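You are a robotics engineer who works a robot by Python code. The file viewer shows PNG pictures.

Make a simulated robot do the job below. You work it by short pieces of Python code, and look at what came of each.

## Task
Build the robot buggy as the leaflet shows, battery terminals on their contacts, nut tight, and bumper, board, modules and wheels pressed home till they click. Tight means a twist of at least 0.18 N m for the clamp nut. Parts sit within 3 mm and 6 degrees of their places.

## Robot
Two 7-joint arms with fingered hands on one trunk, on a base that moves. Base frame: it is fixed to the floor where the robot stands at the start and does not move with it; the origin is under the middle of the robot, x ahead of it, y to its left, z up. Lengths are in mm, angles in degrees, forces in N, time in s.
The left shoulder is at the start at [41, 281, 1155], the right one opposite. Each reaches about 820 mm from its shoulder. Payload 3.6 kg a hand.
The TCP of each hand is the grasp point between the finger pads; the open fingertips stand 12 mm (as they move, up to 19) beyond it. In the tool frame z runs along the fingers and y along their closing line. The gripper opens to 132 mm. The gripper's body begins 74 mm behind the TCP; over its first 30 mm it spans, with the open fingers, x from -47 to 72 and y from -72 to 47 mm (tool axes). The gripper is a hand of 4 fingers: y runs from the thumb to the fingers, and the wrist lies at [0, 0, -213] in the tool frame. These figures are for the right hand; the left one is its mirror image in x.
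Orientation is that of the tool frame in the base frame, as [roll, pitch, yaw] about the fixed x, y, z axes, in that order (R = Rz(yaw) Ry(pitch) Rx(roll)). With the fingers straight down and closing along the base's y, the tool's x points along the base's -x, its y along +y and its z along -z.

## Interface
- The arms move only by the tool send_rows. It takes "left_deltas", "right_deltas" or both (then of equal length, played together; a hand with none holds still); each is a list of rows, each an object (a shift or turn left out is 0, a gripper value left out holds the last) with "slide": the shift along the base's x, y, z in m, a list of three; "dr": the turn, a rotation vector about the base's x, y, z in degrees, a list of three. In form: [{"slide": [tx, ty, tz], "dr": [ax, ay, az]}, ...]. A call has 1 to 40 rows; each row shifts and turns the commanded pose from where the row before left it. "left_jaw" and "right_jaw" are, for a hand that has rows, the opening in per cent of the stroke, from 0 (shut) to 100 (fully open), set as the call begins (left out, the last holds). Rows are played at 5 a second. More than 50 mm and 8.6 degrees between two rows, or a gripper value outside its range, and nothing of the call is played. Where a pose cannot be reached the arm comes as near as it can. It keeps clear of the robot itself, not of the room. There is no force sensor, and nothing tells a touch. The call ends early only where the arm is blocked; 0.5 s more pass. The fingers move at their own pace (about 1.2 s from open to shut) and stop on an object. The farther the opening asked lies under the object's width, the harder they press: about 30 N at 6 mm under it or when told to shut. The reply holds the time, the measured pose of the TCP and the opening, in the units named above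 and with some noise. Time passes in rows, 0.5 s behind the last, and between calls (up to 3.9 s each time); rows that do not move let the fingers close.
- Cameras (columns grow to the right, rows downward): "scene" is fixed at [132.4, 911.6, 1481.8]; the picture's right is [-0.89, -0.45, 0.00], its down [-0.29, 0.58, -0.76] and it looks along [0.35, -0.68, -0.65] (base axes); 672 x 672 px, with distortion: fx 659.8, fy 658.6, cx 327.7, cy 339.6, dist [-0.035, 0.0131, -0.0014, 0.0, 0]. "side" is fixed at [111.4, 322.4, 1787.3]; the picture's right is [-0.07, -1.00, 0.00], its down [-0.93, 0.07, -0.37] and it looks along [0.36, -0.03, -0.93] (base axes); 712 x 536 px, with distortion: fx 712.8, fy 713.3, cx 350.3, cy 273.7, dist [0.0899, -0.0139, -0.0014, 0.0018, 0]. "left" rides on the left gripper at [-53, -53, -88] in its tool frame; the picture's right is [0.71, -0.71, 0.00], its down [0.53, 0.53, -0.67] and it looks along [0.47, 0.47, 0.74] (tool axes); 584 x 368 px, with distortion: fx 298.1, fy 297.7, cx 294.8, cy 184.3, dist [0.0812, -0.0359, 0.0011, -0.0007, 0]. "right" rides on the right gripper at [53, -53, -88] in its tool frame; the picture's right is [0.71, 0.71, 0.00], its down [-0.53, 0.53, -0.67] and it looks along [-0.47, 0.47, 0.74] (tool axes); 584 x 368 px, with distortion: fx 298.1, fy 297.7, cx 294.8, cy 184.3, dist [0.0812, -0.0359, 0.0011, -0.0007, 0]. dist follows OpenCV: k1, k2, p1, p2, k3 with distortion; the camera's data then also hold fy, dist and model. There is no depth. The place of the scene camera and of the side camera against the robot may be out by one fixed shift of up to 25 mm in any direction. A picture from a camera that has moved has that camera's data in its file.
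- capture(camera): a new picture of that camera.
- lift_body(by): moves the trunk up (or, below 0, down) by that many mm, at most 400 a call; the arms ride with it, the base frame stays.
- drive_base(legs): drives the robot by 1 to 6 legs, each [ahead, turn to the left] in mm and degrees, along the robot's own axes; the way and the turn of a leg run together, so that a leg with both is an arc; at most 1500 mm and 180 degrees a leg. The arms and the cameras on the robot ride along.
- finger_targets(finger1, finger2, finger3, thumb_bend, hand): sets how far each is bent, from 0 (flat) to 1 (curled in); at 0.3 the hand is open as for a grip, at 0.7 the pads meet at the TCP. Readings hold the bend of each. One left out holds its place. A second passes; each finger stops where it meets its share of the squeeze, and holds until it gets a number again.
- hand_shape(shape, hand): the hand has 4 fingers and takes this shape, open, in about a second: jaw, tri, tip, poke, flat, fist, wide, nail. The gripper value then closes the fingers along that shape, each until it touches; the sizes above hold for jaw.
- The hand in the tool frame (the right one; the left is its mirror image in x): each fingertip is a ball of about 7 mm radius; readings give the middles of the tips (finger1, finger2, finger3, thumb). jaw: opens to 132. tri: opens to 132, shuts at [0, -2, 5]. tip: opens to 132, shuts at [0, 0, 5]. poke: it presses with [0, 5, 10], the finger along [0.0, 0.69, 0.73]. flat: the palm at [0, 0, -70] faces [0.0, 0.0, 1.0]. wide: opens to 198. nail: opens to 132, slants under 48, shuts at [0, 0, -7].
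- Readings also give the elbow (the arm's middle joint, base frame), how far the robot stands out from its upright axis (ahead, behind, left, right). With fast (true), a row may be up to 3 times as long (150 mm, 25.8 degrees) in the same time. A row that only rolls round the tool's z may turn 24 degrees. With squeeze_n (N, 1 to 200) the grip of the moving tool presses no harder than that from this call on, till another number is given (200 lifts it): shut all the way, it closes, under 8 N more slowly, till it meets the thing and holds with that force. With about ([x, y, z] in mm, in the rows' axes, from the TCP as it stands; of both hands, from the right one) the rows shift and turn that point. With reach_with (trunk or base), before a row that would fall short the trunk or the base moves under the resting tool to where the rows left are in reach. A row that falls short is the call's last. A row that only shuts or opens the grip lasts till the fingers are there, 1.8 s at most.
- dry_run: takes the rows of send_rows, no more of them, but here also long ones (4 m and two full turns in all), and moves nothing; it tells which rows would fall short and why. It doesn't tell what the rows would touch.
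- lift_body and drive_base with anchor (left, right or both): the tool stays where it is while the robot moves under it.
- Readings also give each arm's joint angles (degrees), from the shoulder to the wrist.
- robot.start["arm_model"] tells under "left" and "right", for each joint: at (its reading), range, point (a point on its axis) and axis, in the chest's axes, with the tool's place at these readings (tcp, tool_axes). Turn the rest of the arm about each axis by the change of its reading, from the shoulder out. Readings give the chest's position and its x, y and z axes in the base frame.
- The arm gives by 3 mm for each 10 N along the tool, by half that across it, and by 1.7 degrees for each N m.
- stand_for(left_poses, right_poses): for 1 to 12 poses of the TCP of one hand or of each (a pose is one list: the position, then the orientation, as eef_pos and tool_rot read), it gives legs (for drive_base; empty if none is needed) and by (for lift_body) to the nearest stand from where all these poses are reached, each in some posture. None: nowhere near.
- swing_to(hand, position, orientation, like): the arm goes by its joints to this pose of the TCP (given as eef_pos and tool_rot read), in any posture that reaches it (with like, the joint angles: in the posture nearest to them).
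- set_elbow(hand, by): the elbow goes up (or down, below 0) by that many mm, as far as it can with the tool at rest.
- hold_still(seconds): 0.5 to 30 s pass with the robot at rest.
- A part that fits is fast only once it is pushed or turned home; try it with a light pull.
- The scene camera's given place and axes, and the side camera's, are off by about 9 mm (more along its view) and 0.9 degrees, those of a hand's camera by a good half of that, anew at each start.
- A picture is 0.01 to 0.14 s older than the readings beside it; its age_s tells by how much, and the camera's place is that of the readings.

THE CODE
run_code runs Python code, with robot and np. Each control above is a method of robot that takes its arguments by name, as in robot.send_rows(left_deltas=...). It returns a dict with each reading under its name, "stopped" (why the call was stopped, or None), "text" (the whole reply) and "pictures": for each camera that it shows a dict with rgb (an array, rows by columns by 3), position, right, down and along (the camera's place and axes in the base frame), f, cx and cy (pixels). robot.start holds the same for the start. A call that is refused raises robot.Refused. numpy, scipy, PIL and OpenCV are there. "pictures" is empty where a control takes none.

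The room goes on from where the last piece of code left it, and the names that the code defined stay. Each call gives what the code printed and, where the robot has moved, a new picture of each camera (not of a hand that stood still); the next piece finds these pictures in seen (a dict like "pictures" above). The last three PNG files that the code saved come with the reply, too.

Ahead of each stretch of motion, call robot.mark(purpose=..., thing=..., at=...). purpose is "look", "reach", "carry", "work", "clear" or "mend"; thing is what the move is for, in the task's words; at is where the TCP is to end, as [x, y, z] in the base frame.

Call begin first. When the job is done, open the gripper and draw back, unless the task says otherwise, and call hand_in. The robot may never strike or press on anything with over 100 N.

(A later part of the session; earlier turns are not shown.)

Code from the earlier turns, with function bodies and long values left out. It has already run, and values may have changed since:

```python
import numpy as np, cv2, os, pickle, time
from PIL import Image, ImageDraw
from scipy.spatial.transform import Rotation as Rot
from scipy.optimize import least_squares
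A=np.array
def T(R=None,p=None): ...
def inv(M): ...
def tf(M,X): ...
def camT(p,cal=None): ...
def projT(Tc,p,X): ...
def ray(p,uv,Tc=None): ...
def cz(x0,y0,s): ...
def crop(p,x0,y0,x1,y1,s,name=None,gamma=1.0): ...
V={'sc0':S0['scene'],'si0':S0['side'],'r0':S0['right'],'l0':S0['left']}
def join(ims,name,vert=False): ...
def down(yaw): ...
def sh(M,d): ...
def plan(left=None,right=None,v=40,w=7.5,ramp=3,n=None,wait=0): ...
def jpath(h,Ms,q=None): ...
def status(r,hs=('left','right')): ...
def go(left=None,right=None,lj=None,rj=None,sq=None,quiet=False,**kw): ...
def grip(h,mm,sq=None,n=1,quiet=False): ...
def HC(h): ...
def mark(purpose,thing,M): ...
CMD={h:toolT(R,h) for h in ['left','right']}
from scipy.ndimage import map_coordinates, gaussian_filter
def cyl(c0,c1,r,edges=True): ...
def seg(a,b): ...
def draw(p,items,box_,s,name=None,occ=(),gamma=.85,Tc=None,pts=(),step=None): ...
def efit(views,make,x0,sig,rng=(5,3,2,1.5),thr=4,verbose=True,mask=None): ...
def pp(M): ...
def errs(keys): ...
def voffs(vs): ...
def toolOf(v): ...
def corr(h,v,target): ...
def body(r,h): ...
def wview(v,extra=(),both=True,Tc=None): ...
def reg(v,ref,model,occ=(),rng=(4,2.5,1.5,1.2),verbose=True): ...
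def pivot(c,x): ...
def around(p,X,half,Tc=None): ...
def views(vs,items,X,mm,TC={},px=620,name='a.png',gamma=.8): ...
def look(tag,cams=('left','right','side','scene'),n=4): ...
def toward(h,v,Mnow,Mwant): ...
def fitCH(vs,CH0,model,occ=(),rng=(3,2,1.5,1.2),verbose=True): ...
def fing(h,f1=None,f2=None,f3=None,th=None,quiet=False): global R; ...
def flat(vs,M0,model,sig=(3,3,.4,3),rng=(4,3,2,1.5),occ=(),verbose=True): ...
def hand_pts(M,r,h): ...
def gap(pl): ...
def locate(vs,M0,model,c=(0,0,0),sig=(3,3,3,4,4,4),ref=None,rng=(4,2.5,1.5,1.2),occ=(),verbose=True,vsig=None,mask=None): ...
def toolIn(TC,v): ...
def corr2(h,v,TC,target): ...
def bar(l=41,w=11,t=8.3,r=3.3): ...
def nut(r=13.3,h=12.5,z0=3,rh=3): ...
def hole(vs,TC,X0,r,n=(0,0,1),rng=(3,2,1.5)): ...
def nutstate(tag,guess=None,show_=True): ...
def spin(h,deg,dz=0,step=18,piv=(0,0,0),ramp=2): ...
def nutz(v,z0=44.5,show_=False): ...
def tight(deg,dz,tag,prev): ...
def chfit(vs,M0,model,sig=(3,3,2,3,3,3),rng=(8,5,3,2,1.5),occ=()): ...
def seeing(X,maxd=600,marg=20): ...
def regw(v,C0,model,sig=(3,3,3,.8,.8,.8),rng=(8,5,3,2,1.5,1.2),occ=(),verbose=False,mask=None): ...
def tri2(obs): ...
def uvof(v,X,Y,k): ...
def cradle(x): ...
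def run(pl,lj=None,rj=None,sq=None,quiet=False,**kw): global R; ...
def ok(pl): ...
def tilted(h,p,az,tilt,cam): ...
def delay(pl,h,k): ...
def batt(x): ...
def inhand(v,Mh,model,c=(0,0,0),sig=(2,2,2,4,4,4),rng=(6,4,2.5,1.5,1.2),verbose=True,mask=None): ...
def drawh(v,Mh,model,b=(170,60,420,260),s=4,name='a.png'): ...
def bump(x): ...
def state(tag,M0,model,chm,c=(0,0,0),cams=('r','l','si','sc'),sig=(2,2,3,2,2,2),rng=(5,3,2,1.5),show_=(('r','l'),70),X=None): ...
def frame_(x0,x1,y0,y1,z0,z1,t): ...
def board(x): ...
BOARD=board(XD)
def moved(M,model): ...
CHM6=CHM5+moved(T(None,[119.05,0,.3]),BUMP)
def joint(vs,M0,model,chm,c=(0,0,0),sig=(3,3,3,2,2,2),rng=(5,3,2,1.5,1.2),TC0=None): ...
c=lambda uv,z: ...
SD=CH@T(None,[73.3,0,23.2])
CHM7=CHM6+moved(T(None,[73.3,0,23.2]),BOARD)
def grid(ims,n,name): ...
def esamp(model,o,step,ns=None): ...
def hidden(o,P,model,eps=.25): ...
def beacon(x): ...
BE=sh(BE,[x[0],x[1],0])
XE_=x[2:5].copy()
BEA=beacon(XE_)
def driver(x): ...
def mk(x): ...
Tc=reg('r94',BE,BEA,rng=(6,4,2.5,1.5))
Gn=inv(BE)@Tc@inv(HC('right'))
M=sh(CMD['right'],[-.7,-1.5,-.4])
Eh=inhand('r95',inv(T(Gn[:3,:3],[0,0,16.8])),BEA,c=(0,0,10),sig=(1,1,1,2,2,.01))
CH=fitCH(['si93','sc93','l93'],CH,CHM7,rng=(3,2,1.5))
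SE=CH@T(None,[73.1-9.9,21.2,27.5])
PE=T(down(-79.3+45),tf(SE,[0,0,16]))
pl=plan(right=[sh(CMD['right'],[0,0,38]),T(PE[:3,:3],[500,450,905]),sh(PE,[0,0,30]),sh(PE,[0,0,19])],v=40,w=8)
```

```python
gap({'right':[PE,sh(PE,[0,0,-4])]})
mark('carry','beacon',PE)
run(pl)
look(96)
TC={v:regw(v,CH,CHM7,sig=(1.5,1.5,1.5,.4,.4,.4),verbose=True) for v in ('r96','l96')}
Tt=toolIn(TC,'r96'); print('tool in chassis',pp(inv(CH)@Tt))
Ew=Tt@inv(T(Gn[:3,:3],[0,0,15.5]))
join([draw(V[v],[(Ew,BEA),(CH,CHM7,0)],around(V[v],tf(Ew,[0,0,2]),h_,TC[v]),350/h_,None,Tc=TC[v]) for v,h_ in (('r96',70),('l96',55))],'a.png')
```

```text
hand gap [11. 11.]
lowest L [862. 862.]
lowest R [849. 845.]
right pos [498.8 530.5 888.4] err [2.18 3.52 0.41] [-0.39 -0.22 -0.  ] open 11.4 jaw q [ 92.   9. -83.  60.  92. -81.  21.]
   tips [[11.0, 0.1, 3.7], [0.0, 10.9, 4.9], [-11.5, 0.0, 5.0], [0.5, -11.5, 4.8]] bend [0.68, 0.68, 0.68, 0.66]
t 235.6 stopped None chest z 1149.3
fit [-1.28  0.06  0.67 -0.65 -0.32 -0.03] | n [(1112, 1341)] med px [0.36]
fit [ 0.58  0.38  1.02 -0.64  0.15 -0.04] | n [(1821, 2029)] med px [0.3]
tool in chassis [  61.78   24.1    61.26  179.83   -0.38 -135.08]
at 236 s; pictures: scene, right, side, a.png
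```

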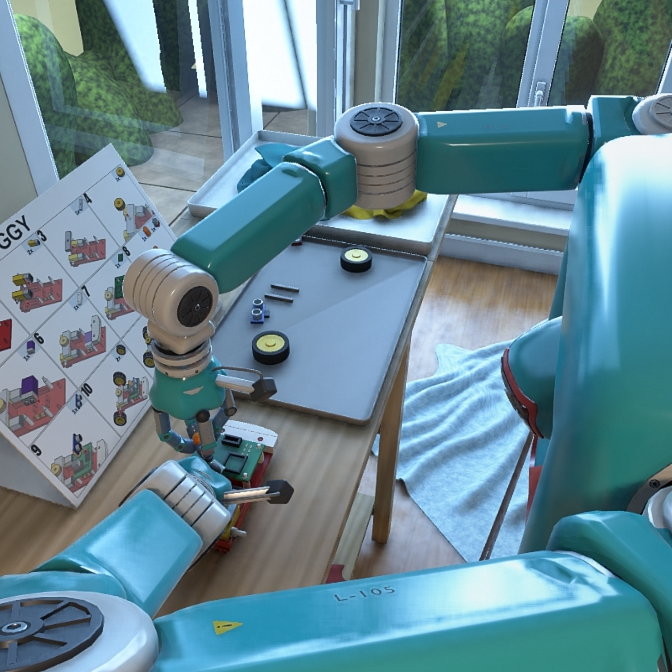

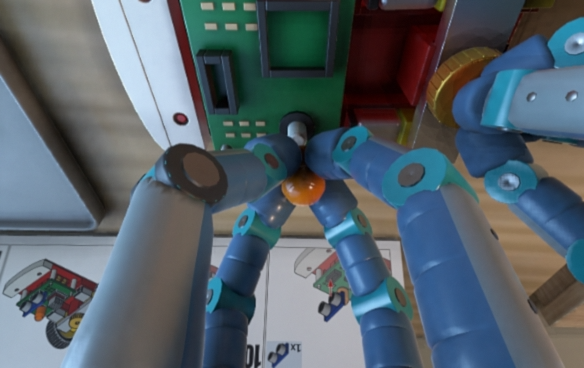

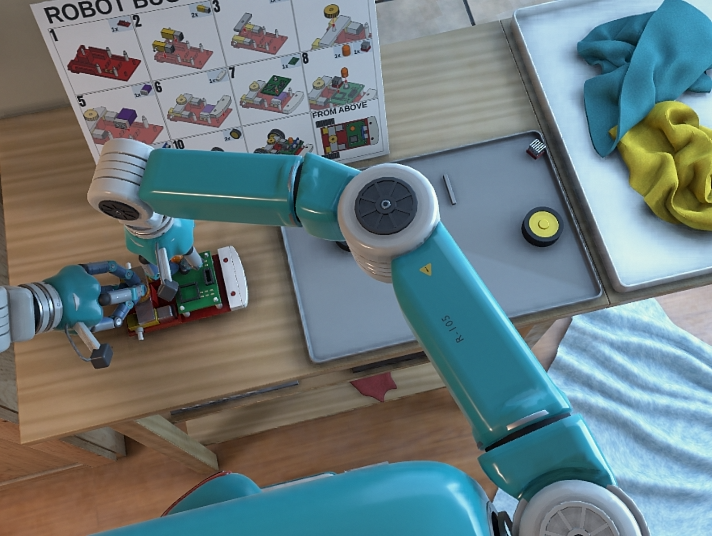

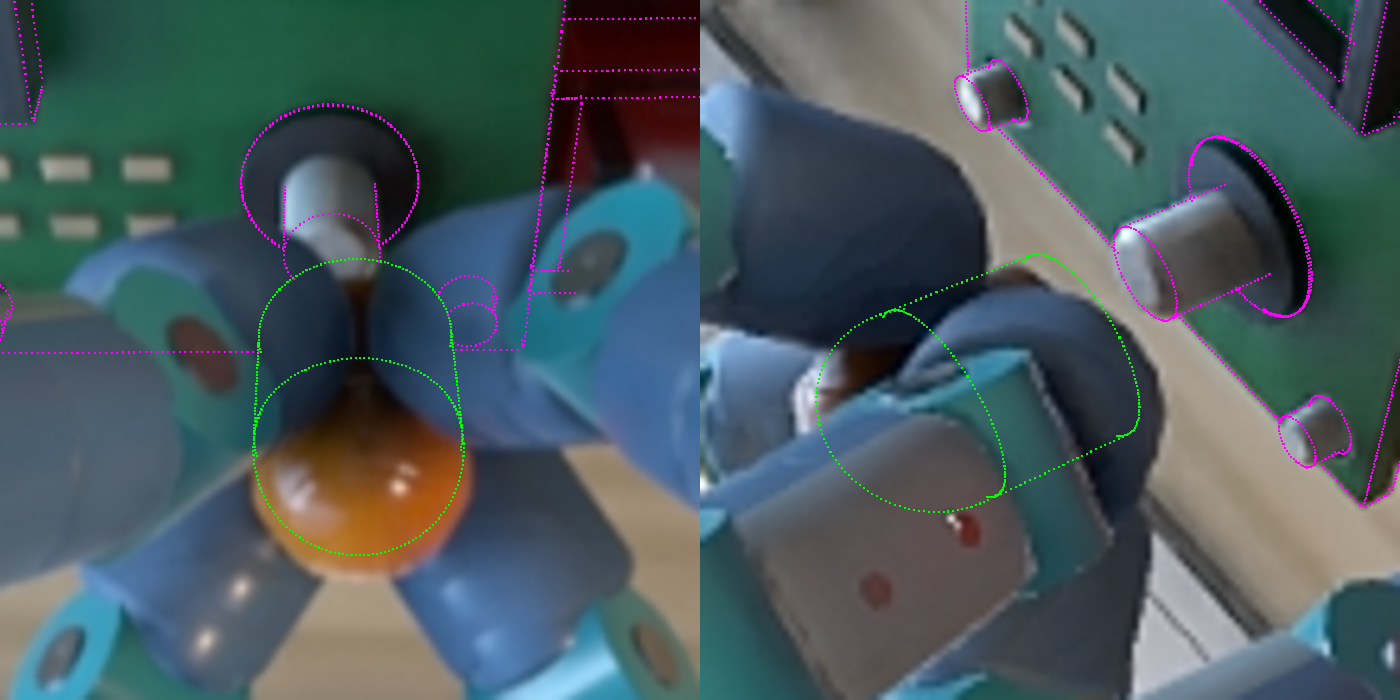

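```python
R=robot.hold_still(seconds=0.5); status(R,('right',))
look(97)
def beafit(vs,TC,E0,sig=(1,1,1.5,2.5,2.5,.01)):
    cen=[projT(TC[v],V[v],tf(E0,[0,0,9]))[0] for v in vs]
    def mask(i,uv,P):
        im=V[vs[i]]['rgb'].astype(float); d=cen[i]-uv; q=uv+1.8*d/np.linalg.norm(d,axis=1,keepdims=True)
        c=np.stack([map_coordinates(im[...,k],[q[:,1],q[:,0]],order=1,mode='nearest') for k in range(3)],1)
        return (c[:,0]>c[:,2]+6)&(c[:,0]>c[:,1]*1.12)&(np.abs(P[:,2]-XE_[1])>.01)
    x=efit([(V[v],TC[v],[]) for v in vs],lambda x:(E0@pivot([0,0,8],x),BEA),np.zeros(6),sig,rng=(3,2,1.5,1.2),mask=mask); return E0@pivot([0,0,8],x)
TC={v:regw(v,CH,CHM7,sig=(1.5,1.5,1.5,.4,.4,.4),verbose=True) for v in ('r97','l97')}
Tt=toolIn(TC,'r97'); print('tool in chassis',pp(inv(CH)@Tt))
Ew=beafit(['r97','l97'],TC,Tt@inv(T(Gn[:3,:3],[0,0,13.2]))); print('beacon in chassis',tf(inv(CH),Ew[:3,3]),CH[:3,:3].T@Ew[:3,2],'tool in beacon',pp(inv(Ew)@Tt))
join([draw(V[v],[(Ew,BEA),(CH,CHM7,0)],around(V[v],tf(Ew,[0,0,2]),h_,TC[v]),350/h_,None,Tc=TC[v],gamma=.6) for v,h_ in (('r97',60),('l97',45))],'a.png')
x=efit([wview(v,Tc=TC[v]) for v in TC],lambda x:(CH,[cyl([x[0],x[1],26.8],[x[0],x[1],x[2]],x[3]),cyl([x[0],x[1],26.8],[x[0],x[1],x[4]],x[5])]),[63.4,21.2,37.9,4,28,7.9],[1,1,1,.3,1,.3],rng=(2,1.5,1.2))
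```

```text
right pos [498.5 530.  888.7] err [1.88 3.02 0.71] [-0.39 -0.22 -0.  ] open 11.4 jaw q [ 92.   9. -83.  60.  92. -81.  21.]
   tips [[11.0, 0.1, 3.7], [0.0, 10.9, 4.9], [-11.5, 0.0, 5.0], [0.5, -11.5, 4.8]] bend [0.68, 0.68, 0.68, 0.66]
t 236.1 stopped None chest z 1149.3
fit [-1.32  0.02  0.51 -0.8  -0.21 -0.09] | n [(1116, 1352)] med px [0.35]
fit [ 0.55  0.35  1.05 -0.62  0.16 -0.06] | n [(1802, 2018)] med px [0.3]
tool in chassis [  62.24   23.58   61.65  179.63   -0.36 -135.01]
fit [0.1  0.16 0.63 0.57 0.53 0.  ] | n [(48, 53), (5, 10)] med px [0.24, 0.03]
beacon in chassis [62.02 23.4  49.08] [0.01 0.01 1.  ] tool in beacon [ -0.14  -0.11  12.57 179.54   0.18  54.66]
fit [63.36 21.13 37.81  3.97 28.87  7.84] | n [(72, 77), (134, 136)] med px [0.19, 0.17]
at 236 s; pictures: scene, side, a.png
```

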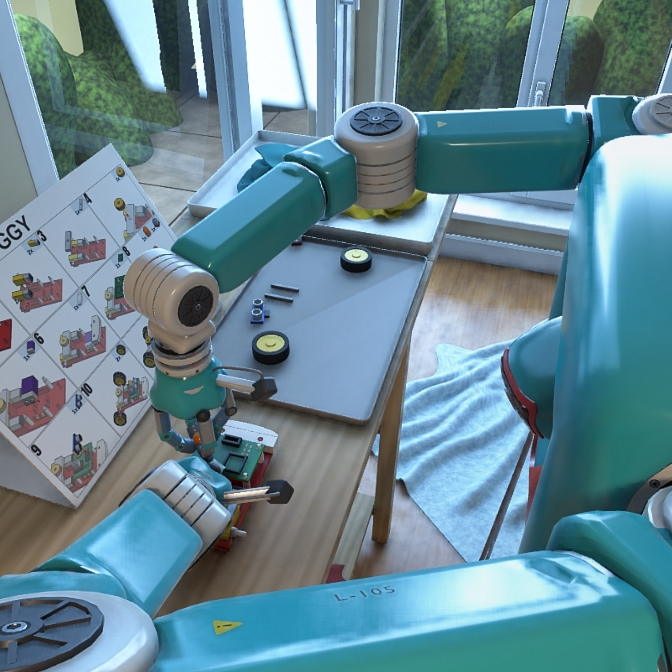

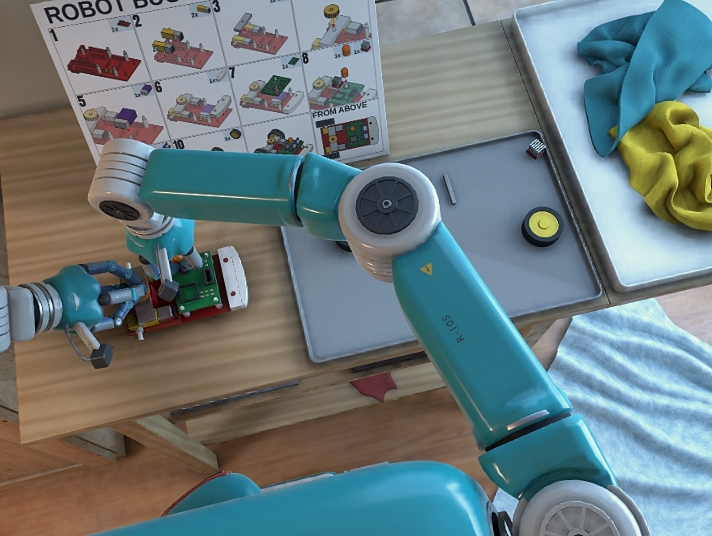

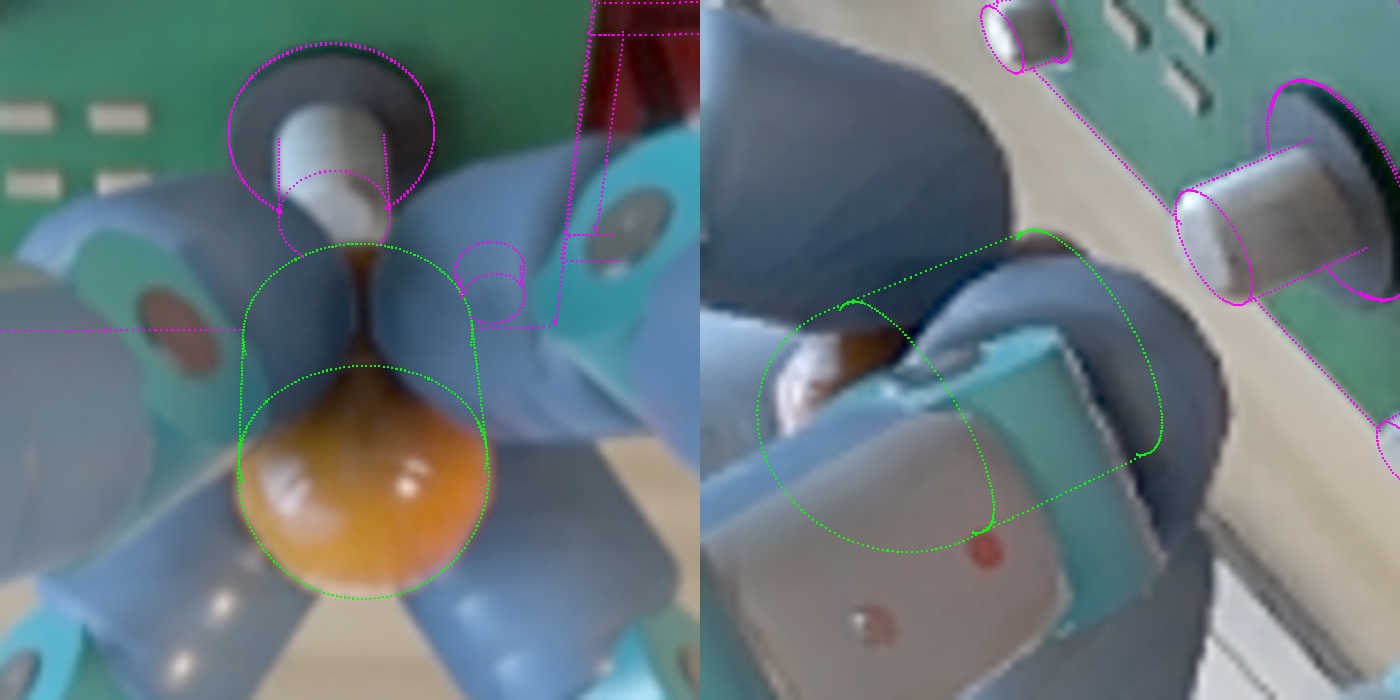

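```python
E0=Tt@inv(T(Gn[:3,:3],[0,0,13.2])); E1=Ew
def uvs(v,h_,k,pts):
    b=around(V[v],tf(E1,[0,0,2]),h_,TC[v]); u=cz(b[0],b[1],350/h_); return [u(X-700*k,Y) for X,Y in pts]
sphp={'r97':uvs('r97',60,0,[(238,480),(492,480),(365,586),(275,552),(455,552)]),'l97':uvs('l97',45,1,[(778,395),(790,357),(783,430)])}
ringp={'r97':uvs('r97',60,0,[(360,246)]),'l97':uvs('l97',45,1,[(1040,235),(1075,250)])}
def f(x):
    M=E0@pivot([0,0,8],np.r_[x,0]); e=[]
    for v in sphp:
        o,d=ray(V[v],sphp[v],TC[v]); c=tf(M,[0,0,XE_[2]]); e+=list((np.linalg.norm(np.cross(d,c-o),axis=1)-7.85)/.2)
        o,d=ray(V[v],ringp[v],TC[v]); o=tf(inv(M),o); d=d@M[:3,:3]; q=o+d*(-(o[2]-.2)/d[:,2])[:,None]; e+=list((np.hypot(q[:,0],q[:,1])-7.8)/.25)
    return np.r_[e,x/[.8,.8,2,3,3]]
r=least_squares(f,np.zeros(5)); print(r.x,r.fun)
Ew=E0@pivot([0,0,8],np.r_[r.x,0]); print('beacon in chassis',tf(inv(CH),Ew[:3,3]),np.degrees(CH[:3,:3].T@Ew[:3,2]),'tool in beacon',pp(inv(Ew)@Tt))
join([draw(V[v],[(Ew,BEA),(CH,CHM7,0)],around(V[v],tf(E1,[0,0,2]),h_,TC[v]),350/h_,None,Tc=TC[v],gamma=.6) for v,h_ in (('r97',60),('l97',45))],'a.png')
```

```text
[ 0.27 -0.48 -0.5  -2.65  0.85] [ 1.28  0.93 -1.24  0.25  0.    0.07  0.01  0.34 -1.34  0.58 -1.84  0.34 -0.6  -0.25 -0.88  0.28]
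beacon in chassis [62.06 24.49 47.96] [-0.54 -2.67 57.23] tool in beacon [  -0.36    0.22   13.71 -178.86   -2.63   54.64]
at 236 s; pictures: a.png
```

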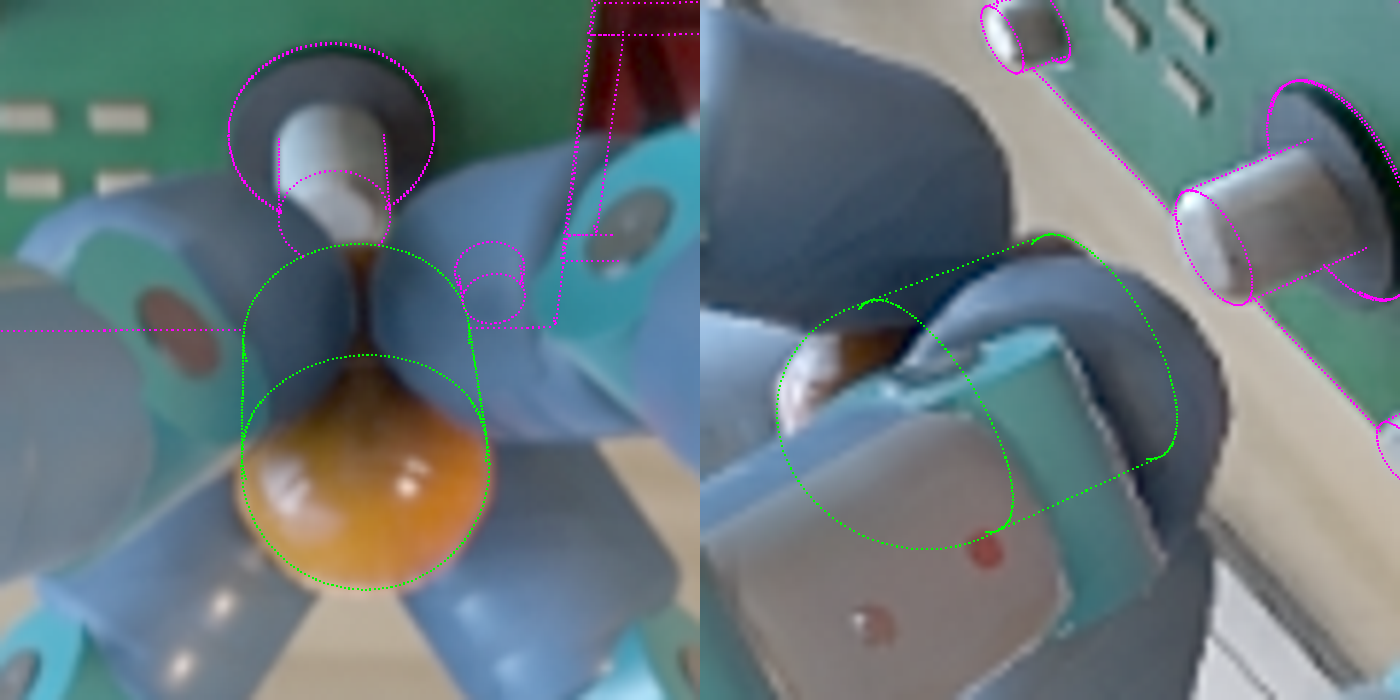

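```python
Eh=inv(Tt)@T(Rot.from_rotvec(.5*Rot.from_matrix(Ew[:3,:3]).as_rotvec()).as_matrix(),tf(CH,[62.05,24.05,48.3]))
M=sh(CMD['right'],CH[:3,:3]@[1.3,-2.9,-8.3])
mark('carry','beacon',sh(M,[0,0,-10]))
run({'right':[CMD['right'],sh(M,[0,0,5.5]),sh(M,[0,0,2]),M]})
look(98)
def beastate(t):
    global TC,Tt,Ew
    vs=['r%d'%t,'l%d'%t]
    TC={v:regw(v,CH,CHM7,sig=(1.5,1.5,1.5,.4,.4,.4),occ=[(toolOf(vs[0])@Eh,BEA)]) for v in vs}
    Tt=toolIn(TC,vs[0]); Ew=Tt@Eh; print('tool in chassis',pp(inv(CH)@Tt),'cmd',pp(inv(CH)@CMD['right'])[:3],'beacon',tf(inv(CH),Ew[:3,3]),'left',pp(inv(CH)@toolIn(TC,vs[1])))
    join([draw(V[v],[(Ew,BEA),(CH,CHM7,0)],around(V[v],tf(Ew,[0,0,2]),h_,TC[v]),350/h_,None,Tc=TC[v],gamma=.6) for v,h_ in zip(vs,(60,45))],'a.png')
beastate(98)
```

```text
right pos [496.3 527.9 880.9] err [2.28 2.74 1.21] [-0.33 -0.13 -0.1 ] open 11.4 jaw q [ 90.   9. -83.  62.  92. -80.  22.]
   tips [[11.0, 0.1, 3.7], [0.0, 10.9, 4.9], [-11.5, 0.0, 5.0], [0.5, -11.5, 4.8]] bend [0.68, 0.68, 0.68, 0.66]
t 237.3 stopped None chest z 1149.3
tool in chassis [  64.22   19.73   52.34  179.72   -0.43 -135.11] cmd [64.5 18.3 54.2] beacon [64.02 20.18 38.99] left [ -5.26  -2.25  54.65 147.38  27.86 151.79]
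at 237 s; pictures: scene, right, side, a.png
```

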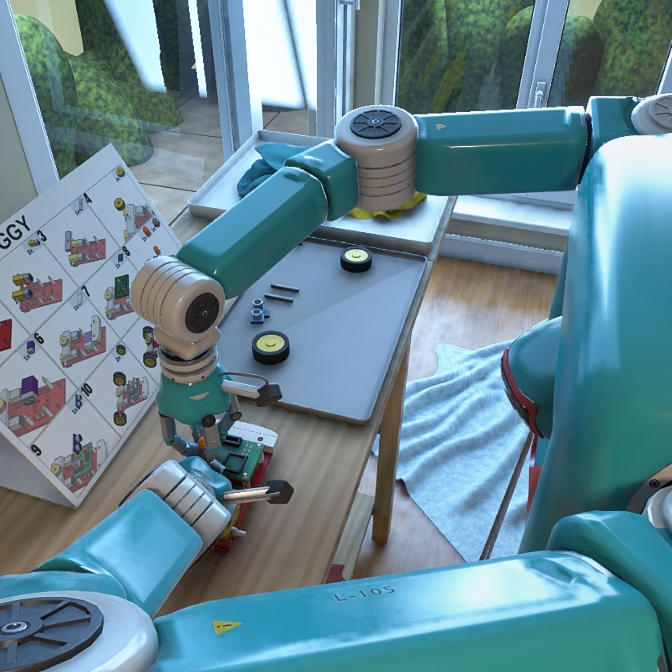

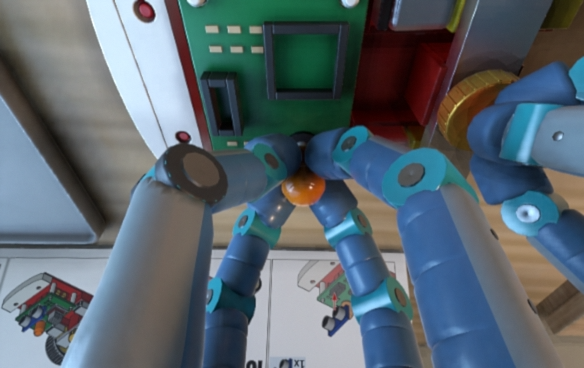

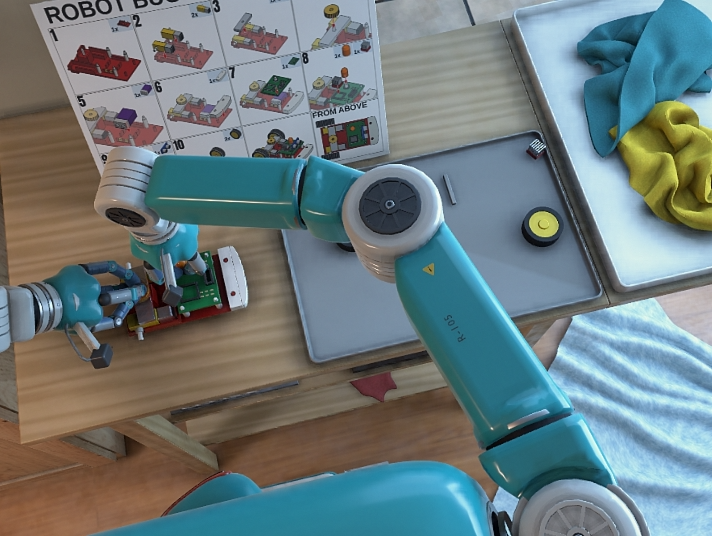

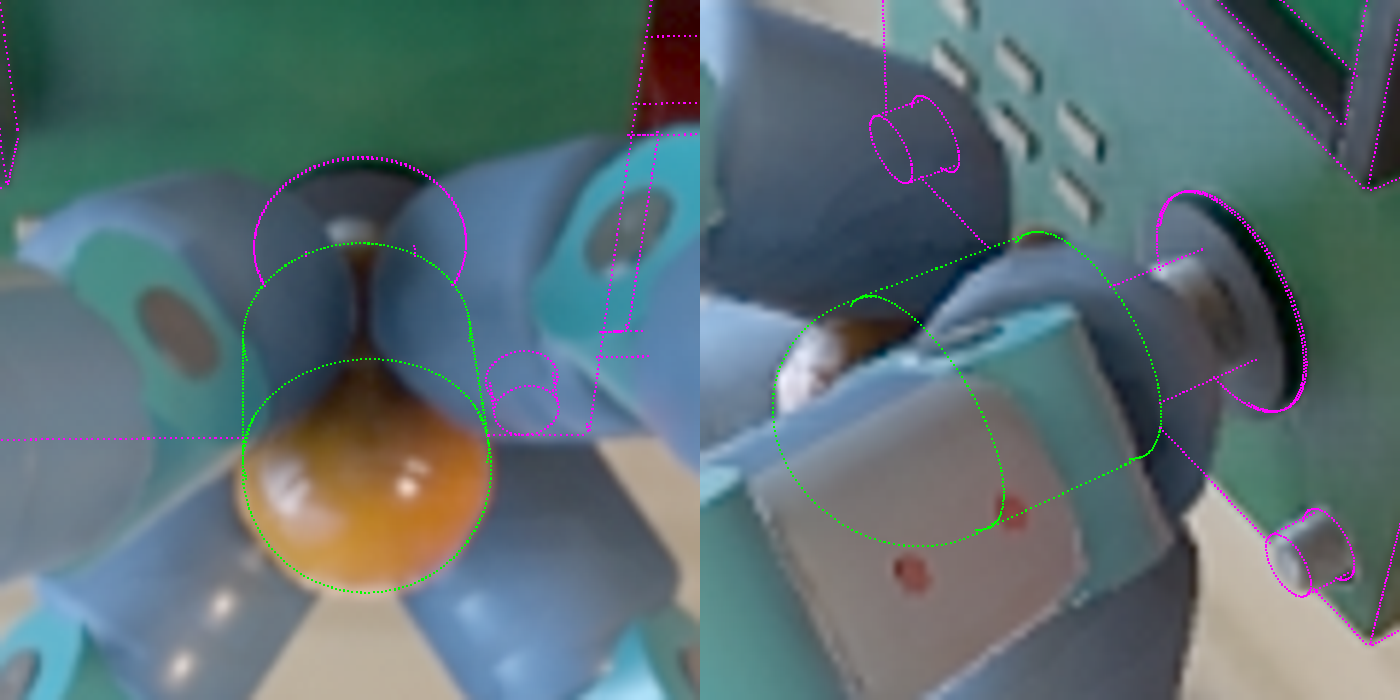

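```python
M=sh(CMD['right'],CH[:3,:3]@[-.55,.8,0])
mark('carry','beacon',sh(M,[0,0,-10]))
run({'right':[CMD['right'],M,sh(M,[0,0,-1.5]),sh(M,[0,0,-3.5]),sh(M,[0,0,-5.5])]})
look(99)
beastate(99)
```

```text
right pos [496.  527.7 872.8] err [ 1.3   1.85 -1.39] [-0.25 -0.19 -0.  ] open 11.4 jaw q [ 90.   9. -83.  61.  91. -79.  22.]
   tips [[11.0, 0.1, 3.7], [0.7, 10.2, 5.1], [-11.5, 0.0, 5.0], [0.5, -11.5, 4.8]] bend [0.68, 0.68, 0.68, 0.66]
t 239.4 stopped None chest z 1149.3
tool in chassis [  63.77   20.44   45.96  179.93   -0.61 -135.  ] cmd [63.95 19.1  48.7 ] beacon [63.59 20.82 32.61] left [ -5.58  -2.12  55.34 147.54  27.86 151.75]
at 239 s; pictures: scene, right, side, a.png
```

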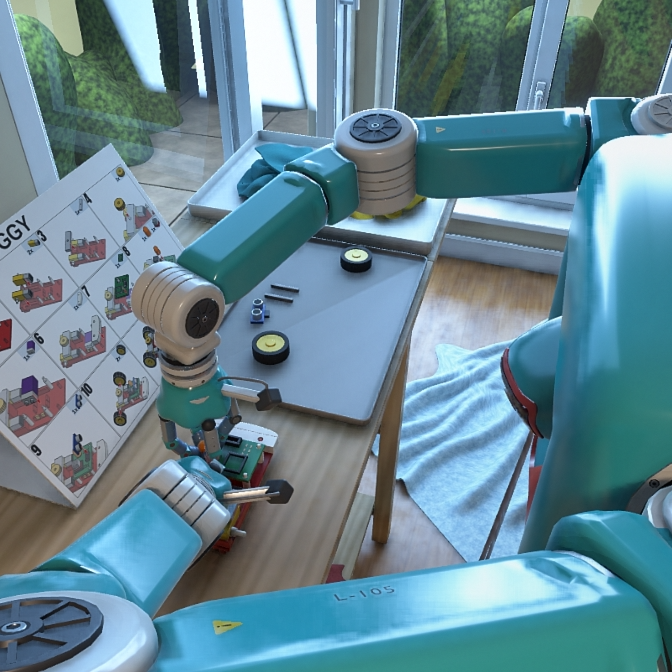

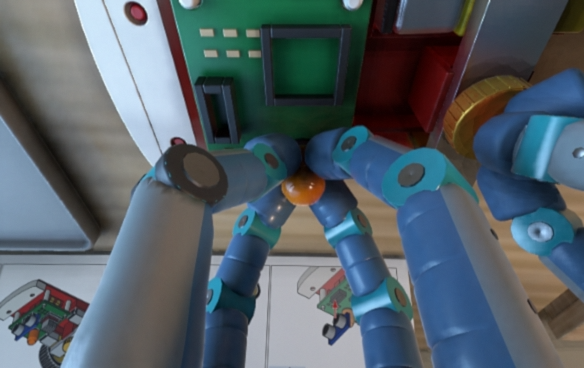

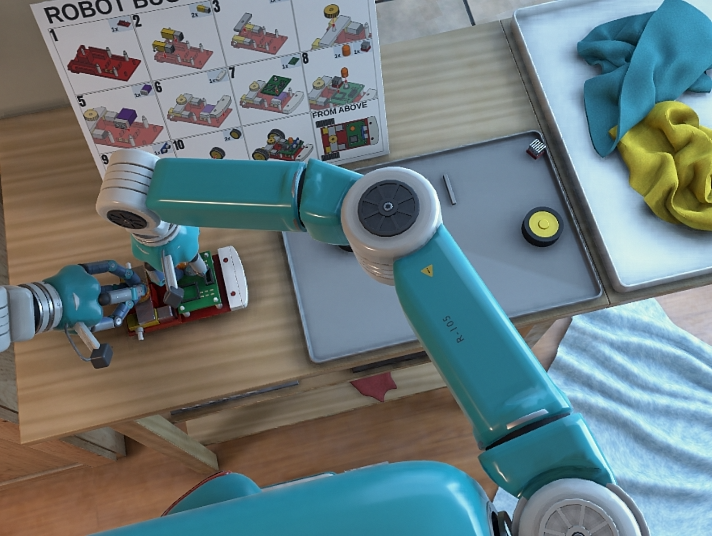

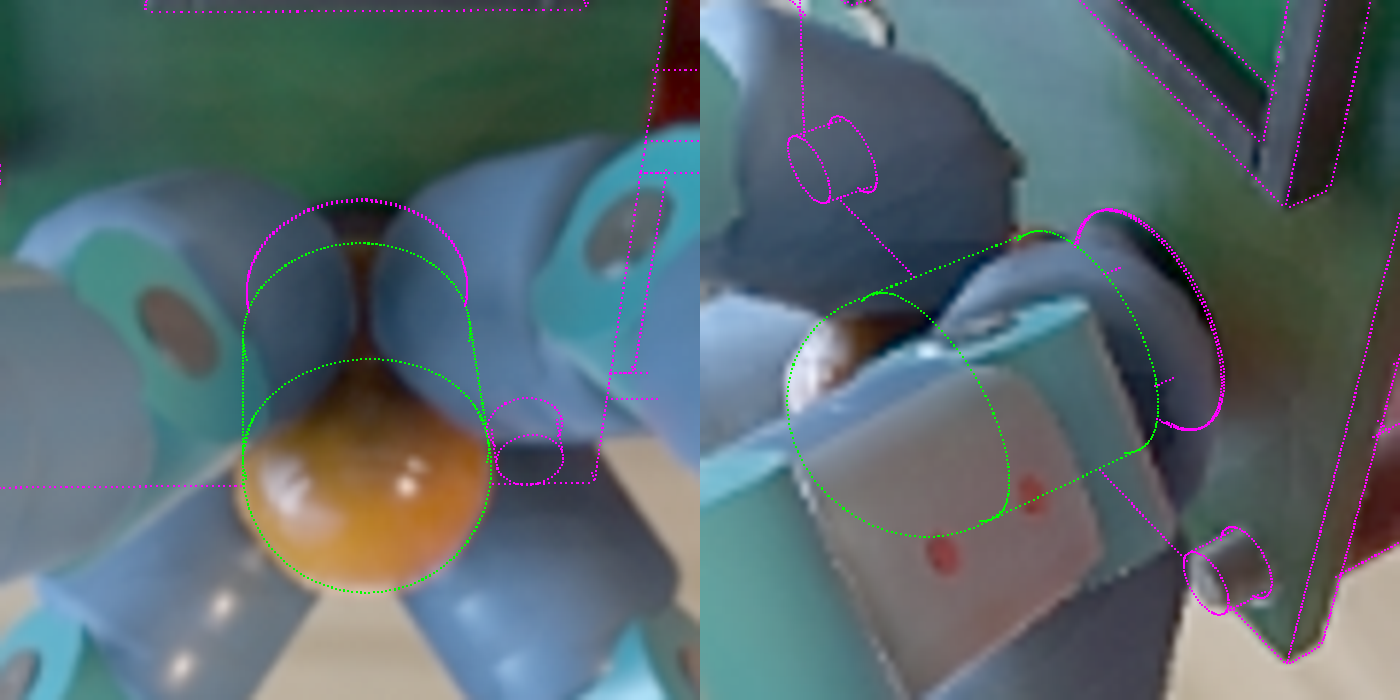

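```python
c0=CMD['right']
pl={'right':[c0]+[sh(c0,[0,0,-z]) for z in (2,4,6,8,9,9)]}
mark('work','beacon',pl['right'][-1])
run(pl,sq=28)
look(100)
beastate(100)
```

```text
right pos [495.6 526.4 869.3] err [0.9  0.55 4.11] [-0.17 -0.25 -0.  ] open 11.7 jaw q [ 89.   9. -83.  61.  91. -79.  22.]
   tips [[11.0, 0.1, 3.7], [0.7, 10.2, 5.1], [-10.9, 0.1, 3.5], [0.5, -11.5, 4.8]] bend [0.68, 0.68, 0.69, 0.66]
t 241.1 stopped None chest z 1149.4
tool in chassis [  63.43   20.79   41.62  179.73   -0.54 -134.46] cmd [63.95 19.1  39.7 ] beacon [63.21 21.21 28.28] left [ -5.32  -2.18  55.07 147.24  27.78 152.24]
at 241 s; pictures: scene, right, side, a.png
```

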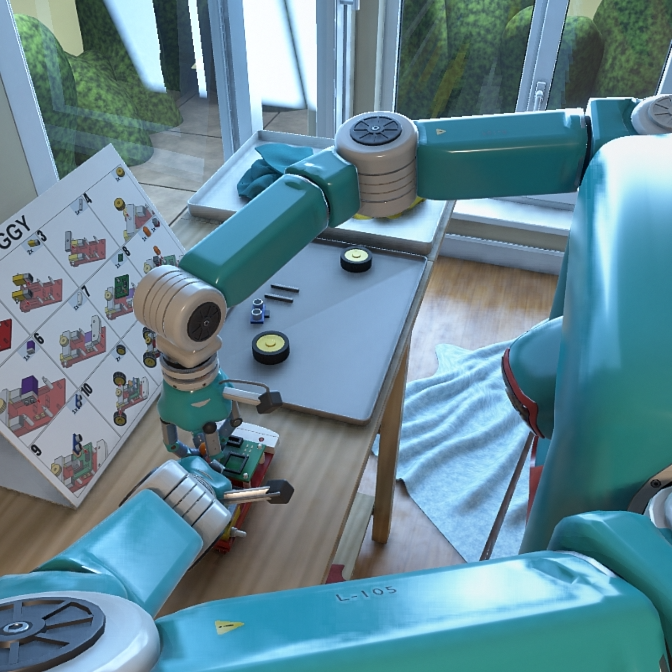

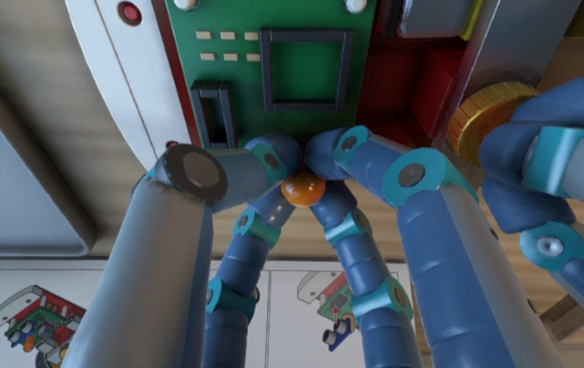

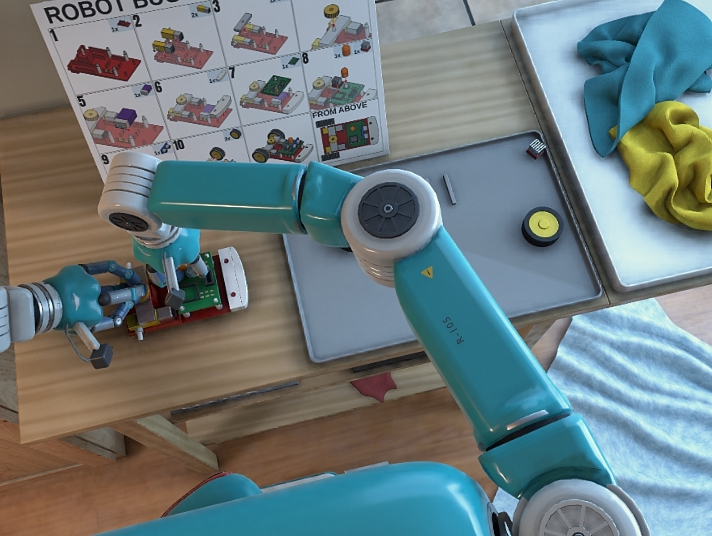

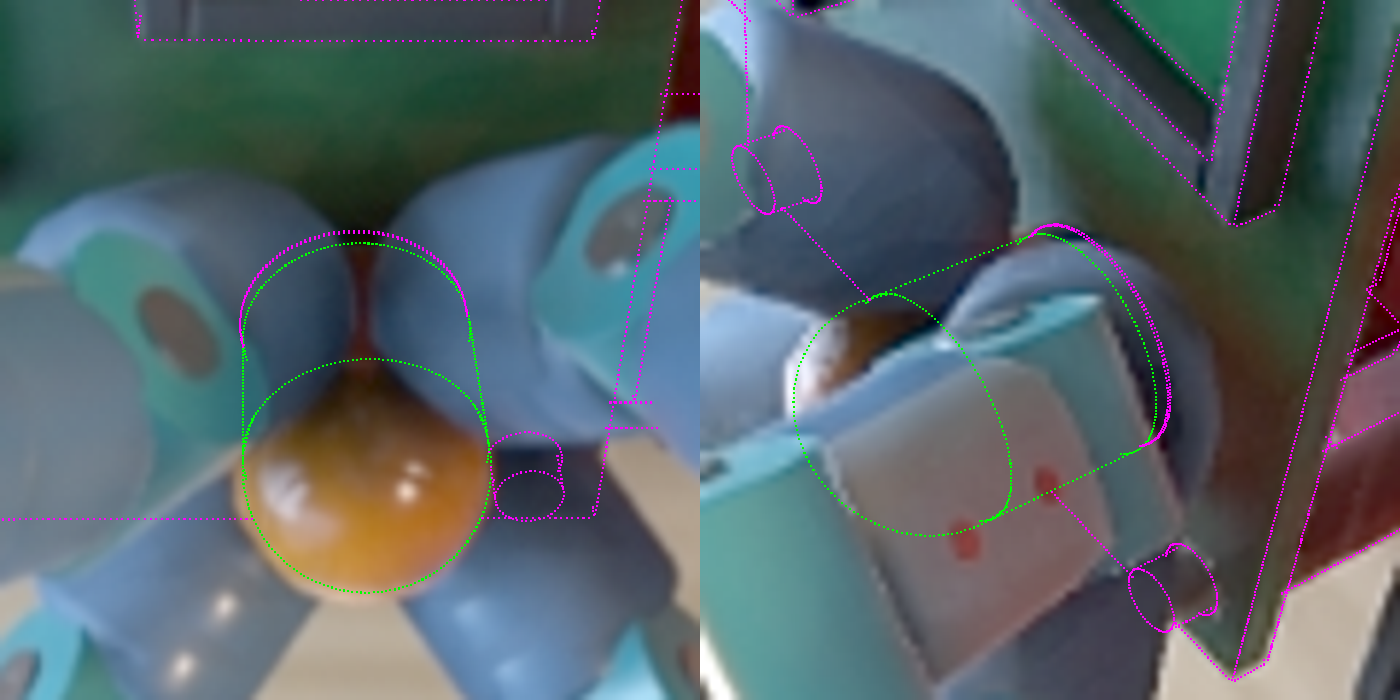

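```python
c0=CMD['right']
pl={'right':[c0]+[sh(c0,[0,0,z]) for z in (3,6,8,9.5)]}
mark('work','beacon',pl['right'][-1])
run(pl)
look(101)
beastate(101)
Dw,TC_=joint(['r101','l101','si101','sc101'],SD,BOARD,CHM6,c=(0,0,4),rng=(6,4,3,2,1.5,1.2))
```

```text
right pos [495.3 529.5 872.5] err [ 0.6   3.65 -2.19] [-0.33 -0.13 -0.1 ] open 11.6 jaw q [ 90.   9. -83.  61.  91. -80.  22.]
   tips [[11.0, 0.1, 3.7], [0.7, 10.2, 5.1], [-10.9, 0.1, 3.5], [0.5, -11.5, 4.8]] bend [0.68, 0.68, 0.69, 0.66]
t 242.4 stopped None chest z 1149.3
tool in chassis [  63.74   20.92   42.34  178.78   -1.87 -134.05] cmd [63.95 19.1  49.2 ] beacon [63.15 21.27 29.  ] left [ -4.27  -1.64  54.13 148.25  26.34 153.23]
part in chassis [72.54 -0.82 23.69 -0.13  0.77 -0.41]
  r101 tool in chassis [  63.11   20.37   42.29  179.22   -1.35 -134.71] cmd [63.95 19.1  49.2 ] in part [  -9.84   21.08   18.51  179.68   -0.72 -134.31]
  l101 tool in chassis [ -5.71  -0.87  52.6  147.38  28.49 152.41] cmd [-5.03 -0.57 52.38] in part [-78.64  -0.67  27.84 146.84  29.12 152.56]
at 242 s; pictures: scene, right, side, a.png
```

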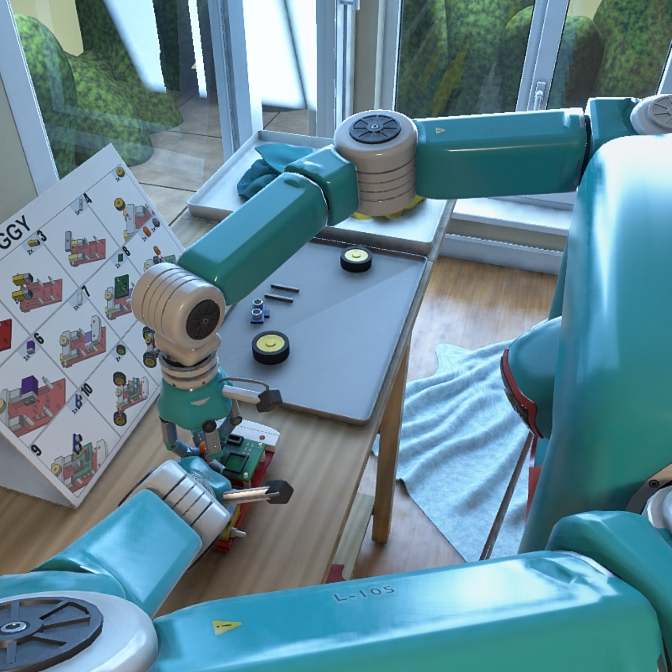

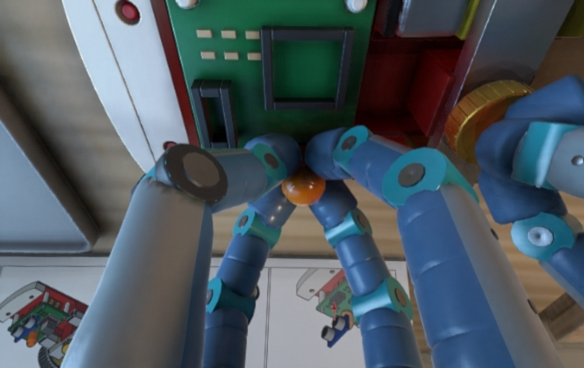

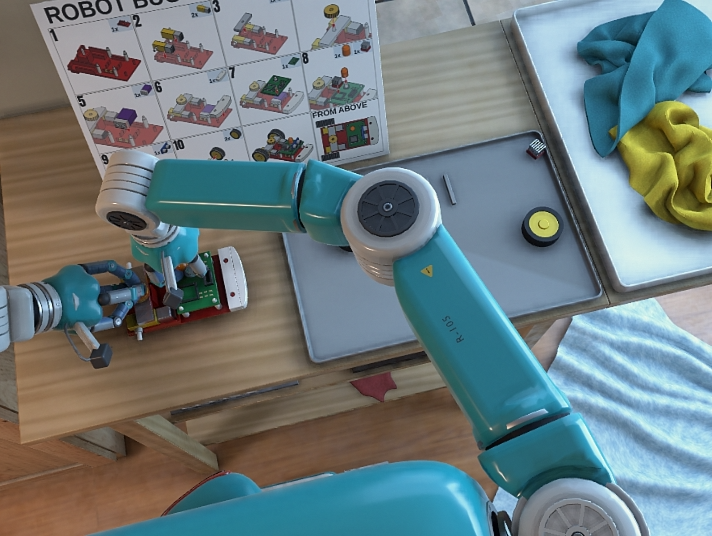

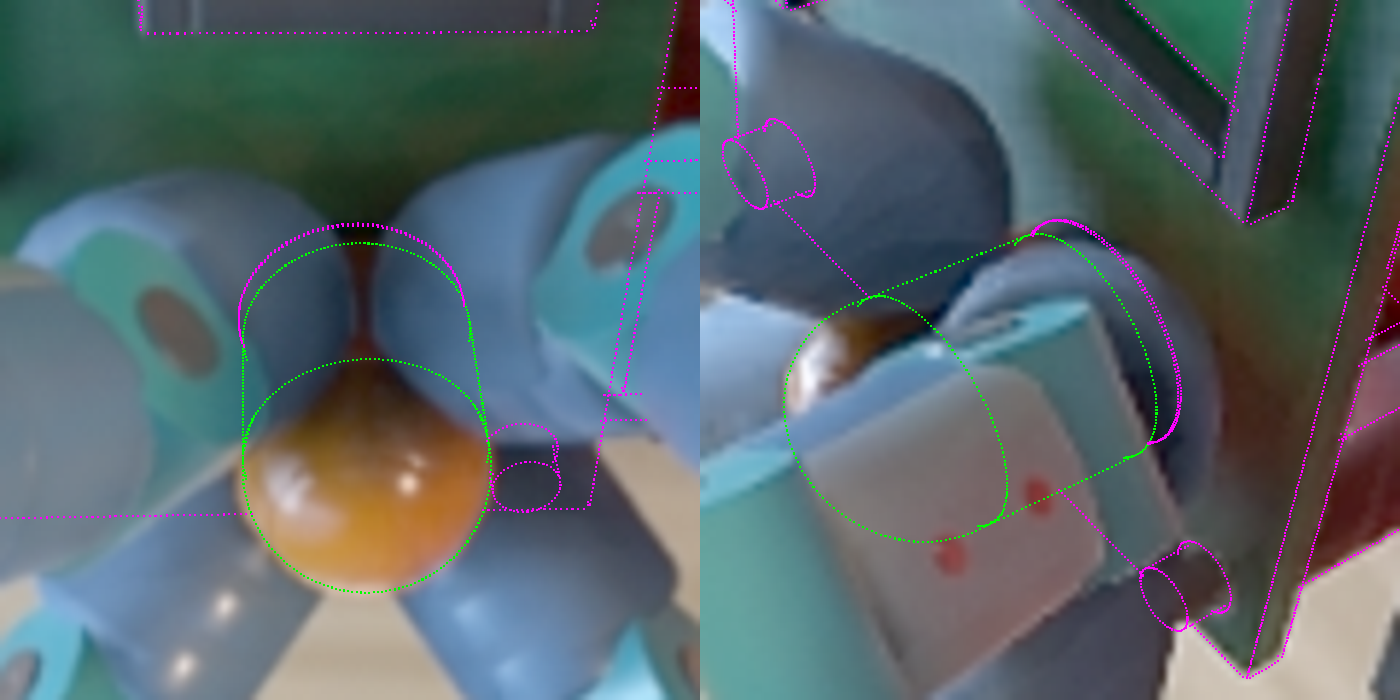

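```python
Xb=A([612,218,820.]); L_=sorted(seeing(Xb,330),key=lambda a:a[1]); print(L_)
ims=[]
for v in [a for a,_ in L_ if 'R' in V[a]][:10]+['si66','sc66']:
    half=int(36*V[v]['f']/np.linalg.norm(camT(V[v])[:3,3]-Xb)); im=crop(V[v],*around(V[v],Xb,half),175/half,gamma=.8); ImageDraw.Draw(im).text((4,4),v); ims.append(im)
grid(ims,4,'a.png')
join([crop(V[v],215,0,305,145,4.6,gamma=.7) for v in ('l91','l93','l101')],'b.png')
```

```text
[('r83', 167), ('r84', 167), ('r85', 168), ('r87', 175), ('r86', 176), ('r82', 189), ('r74', 280), ('r75', 280), ('r73', 299), ('r29', 306), ('r25', 324)]
at 242 s; pictures: a.png, b.png
```

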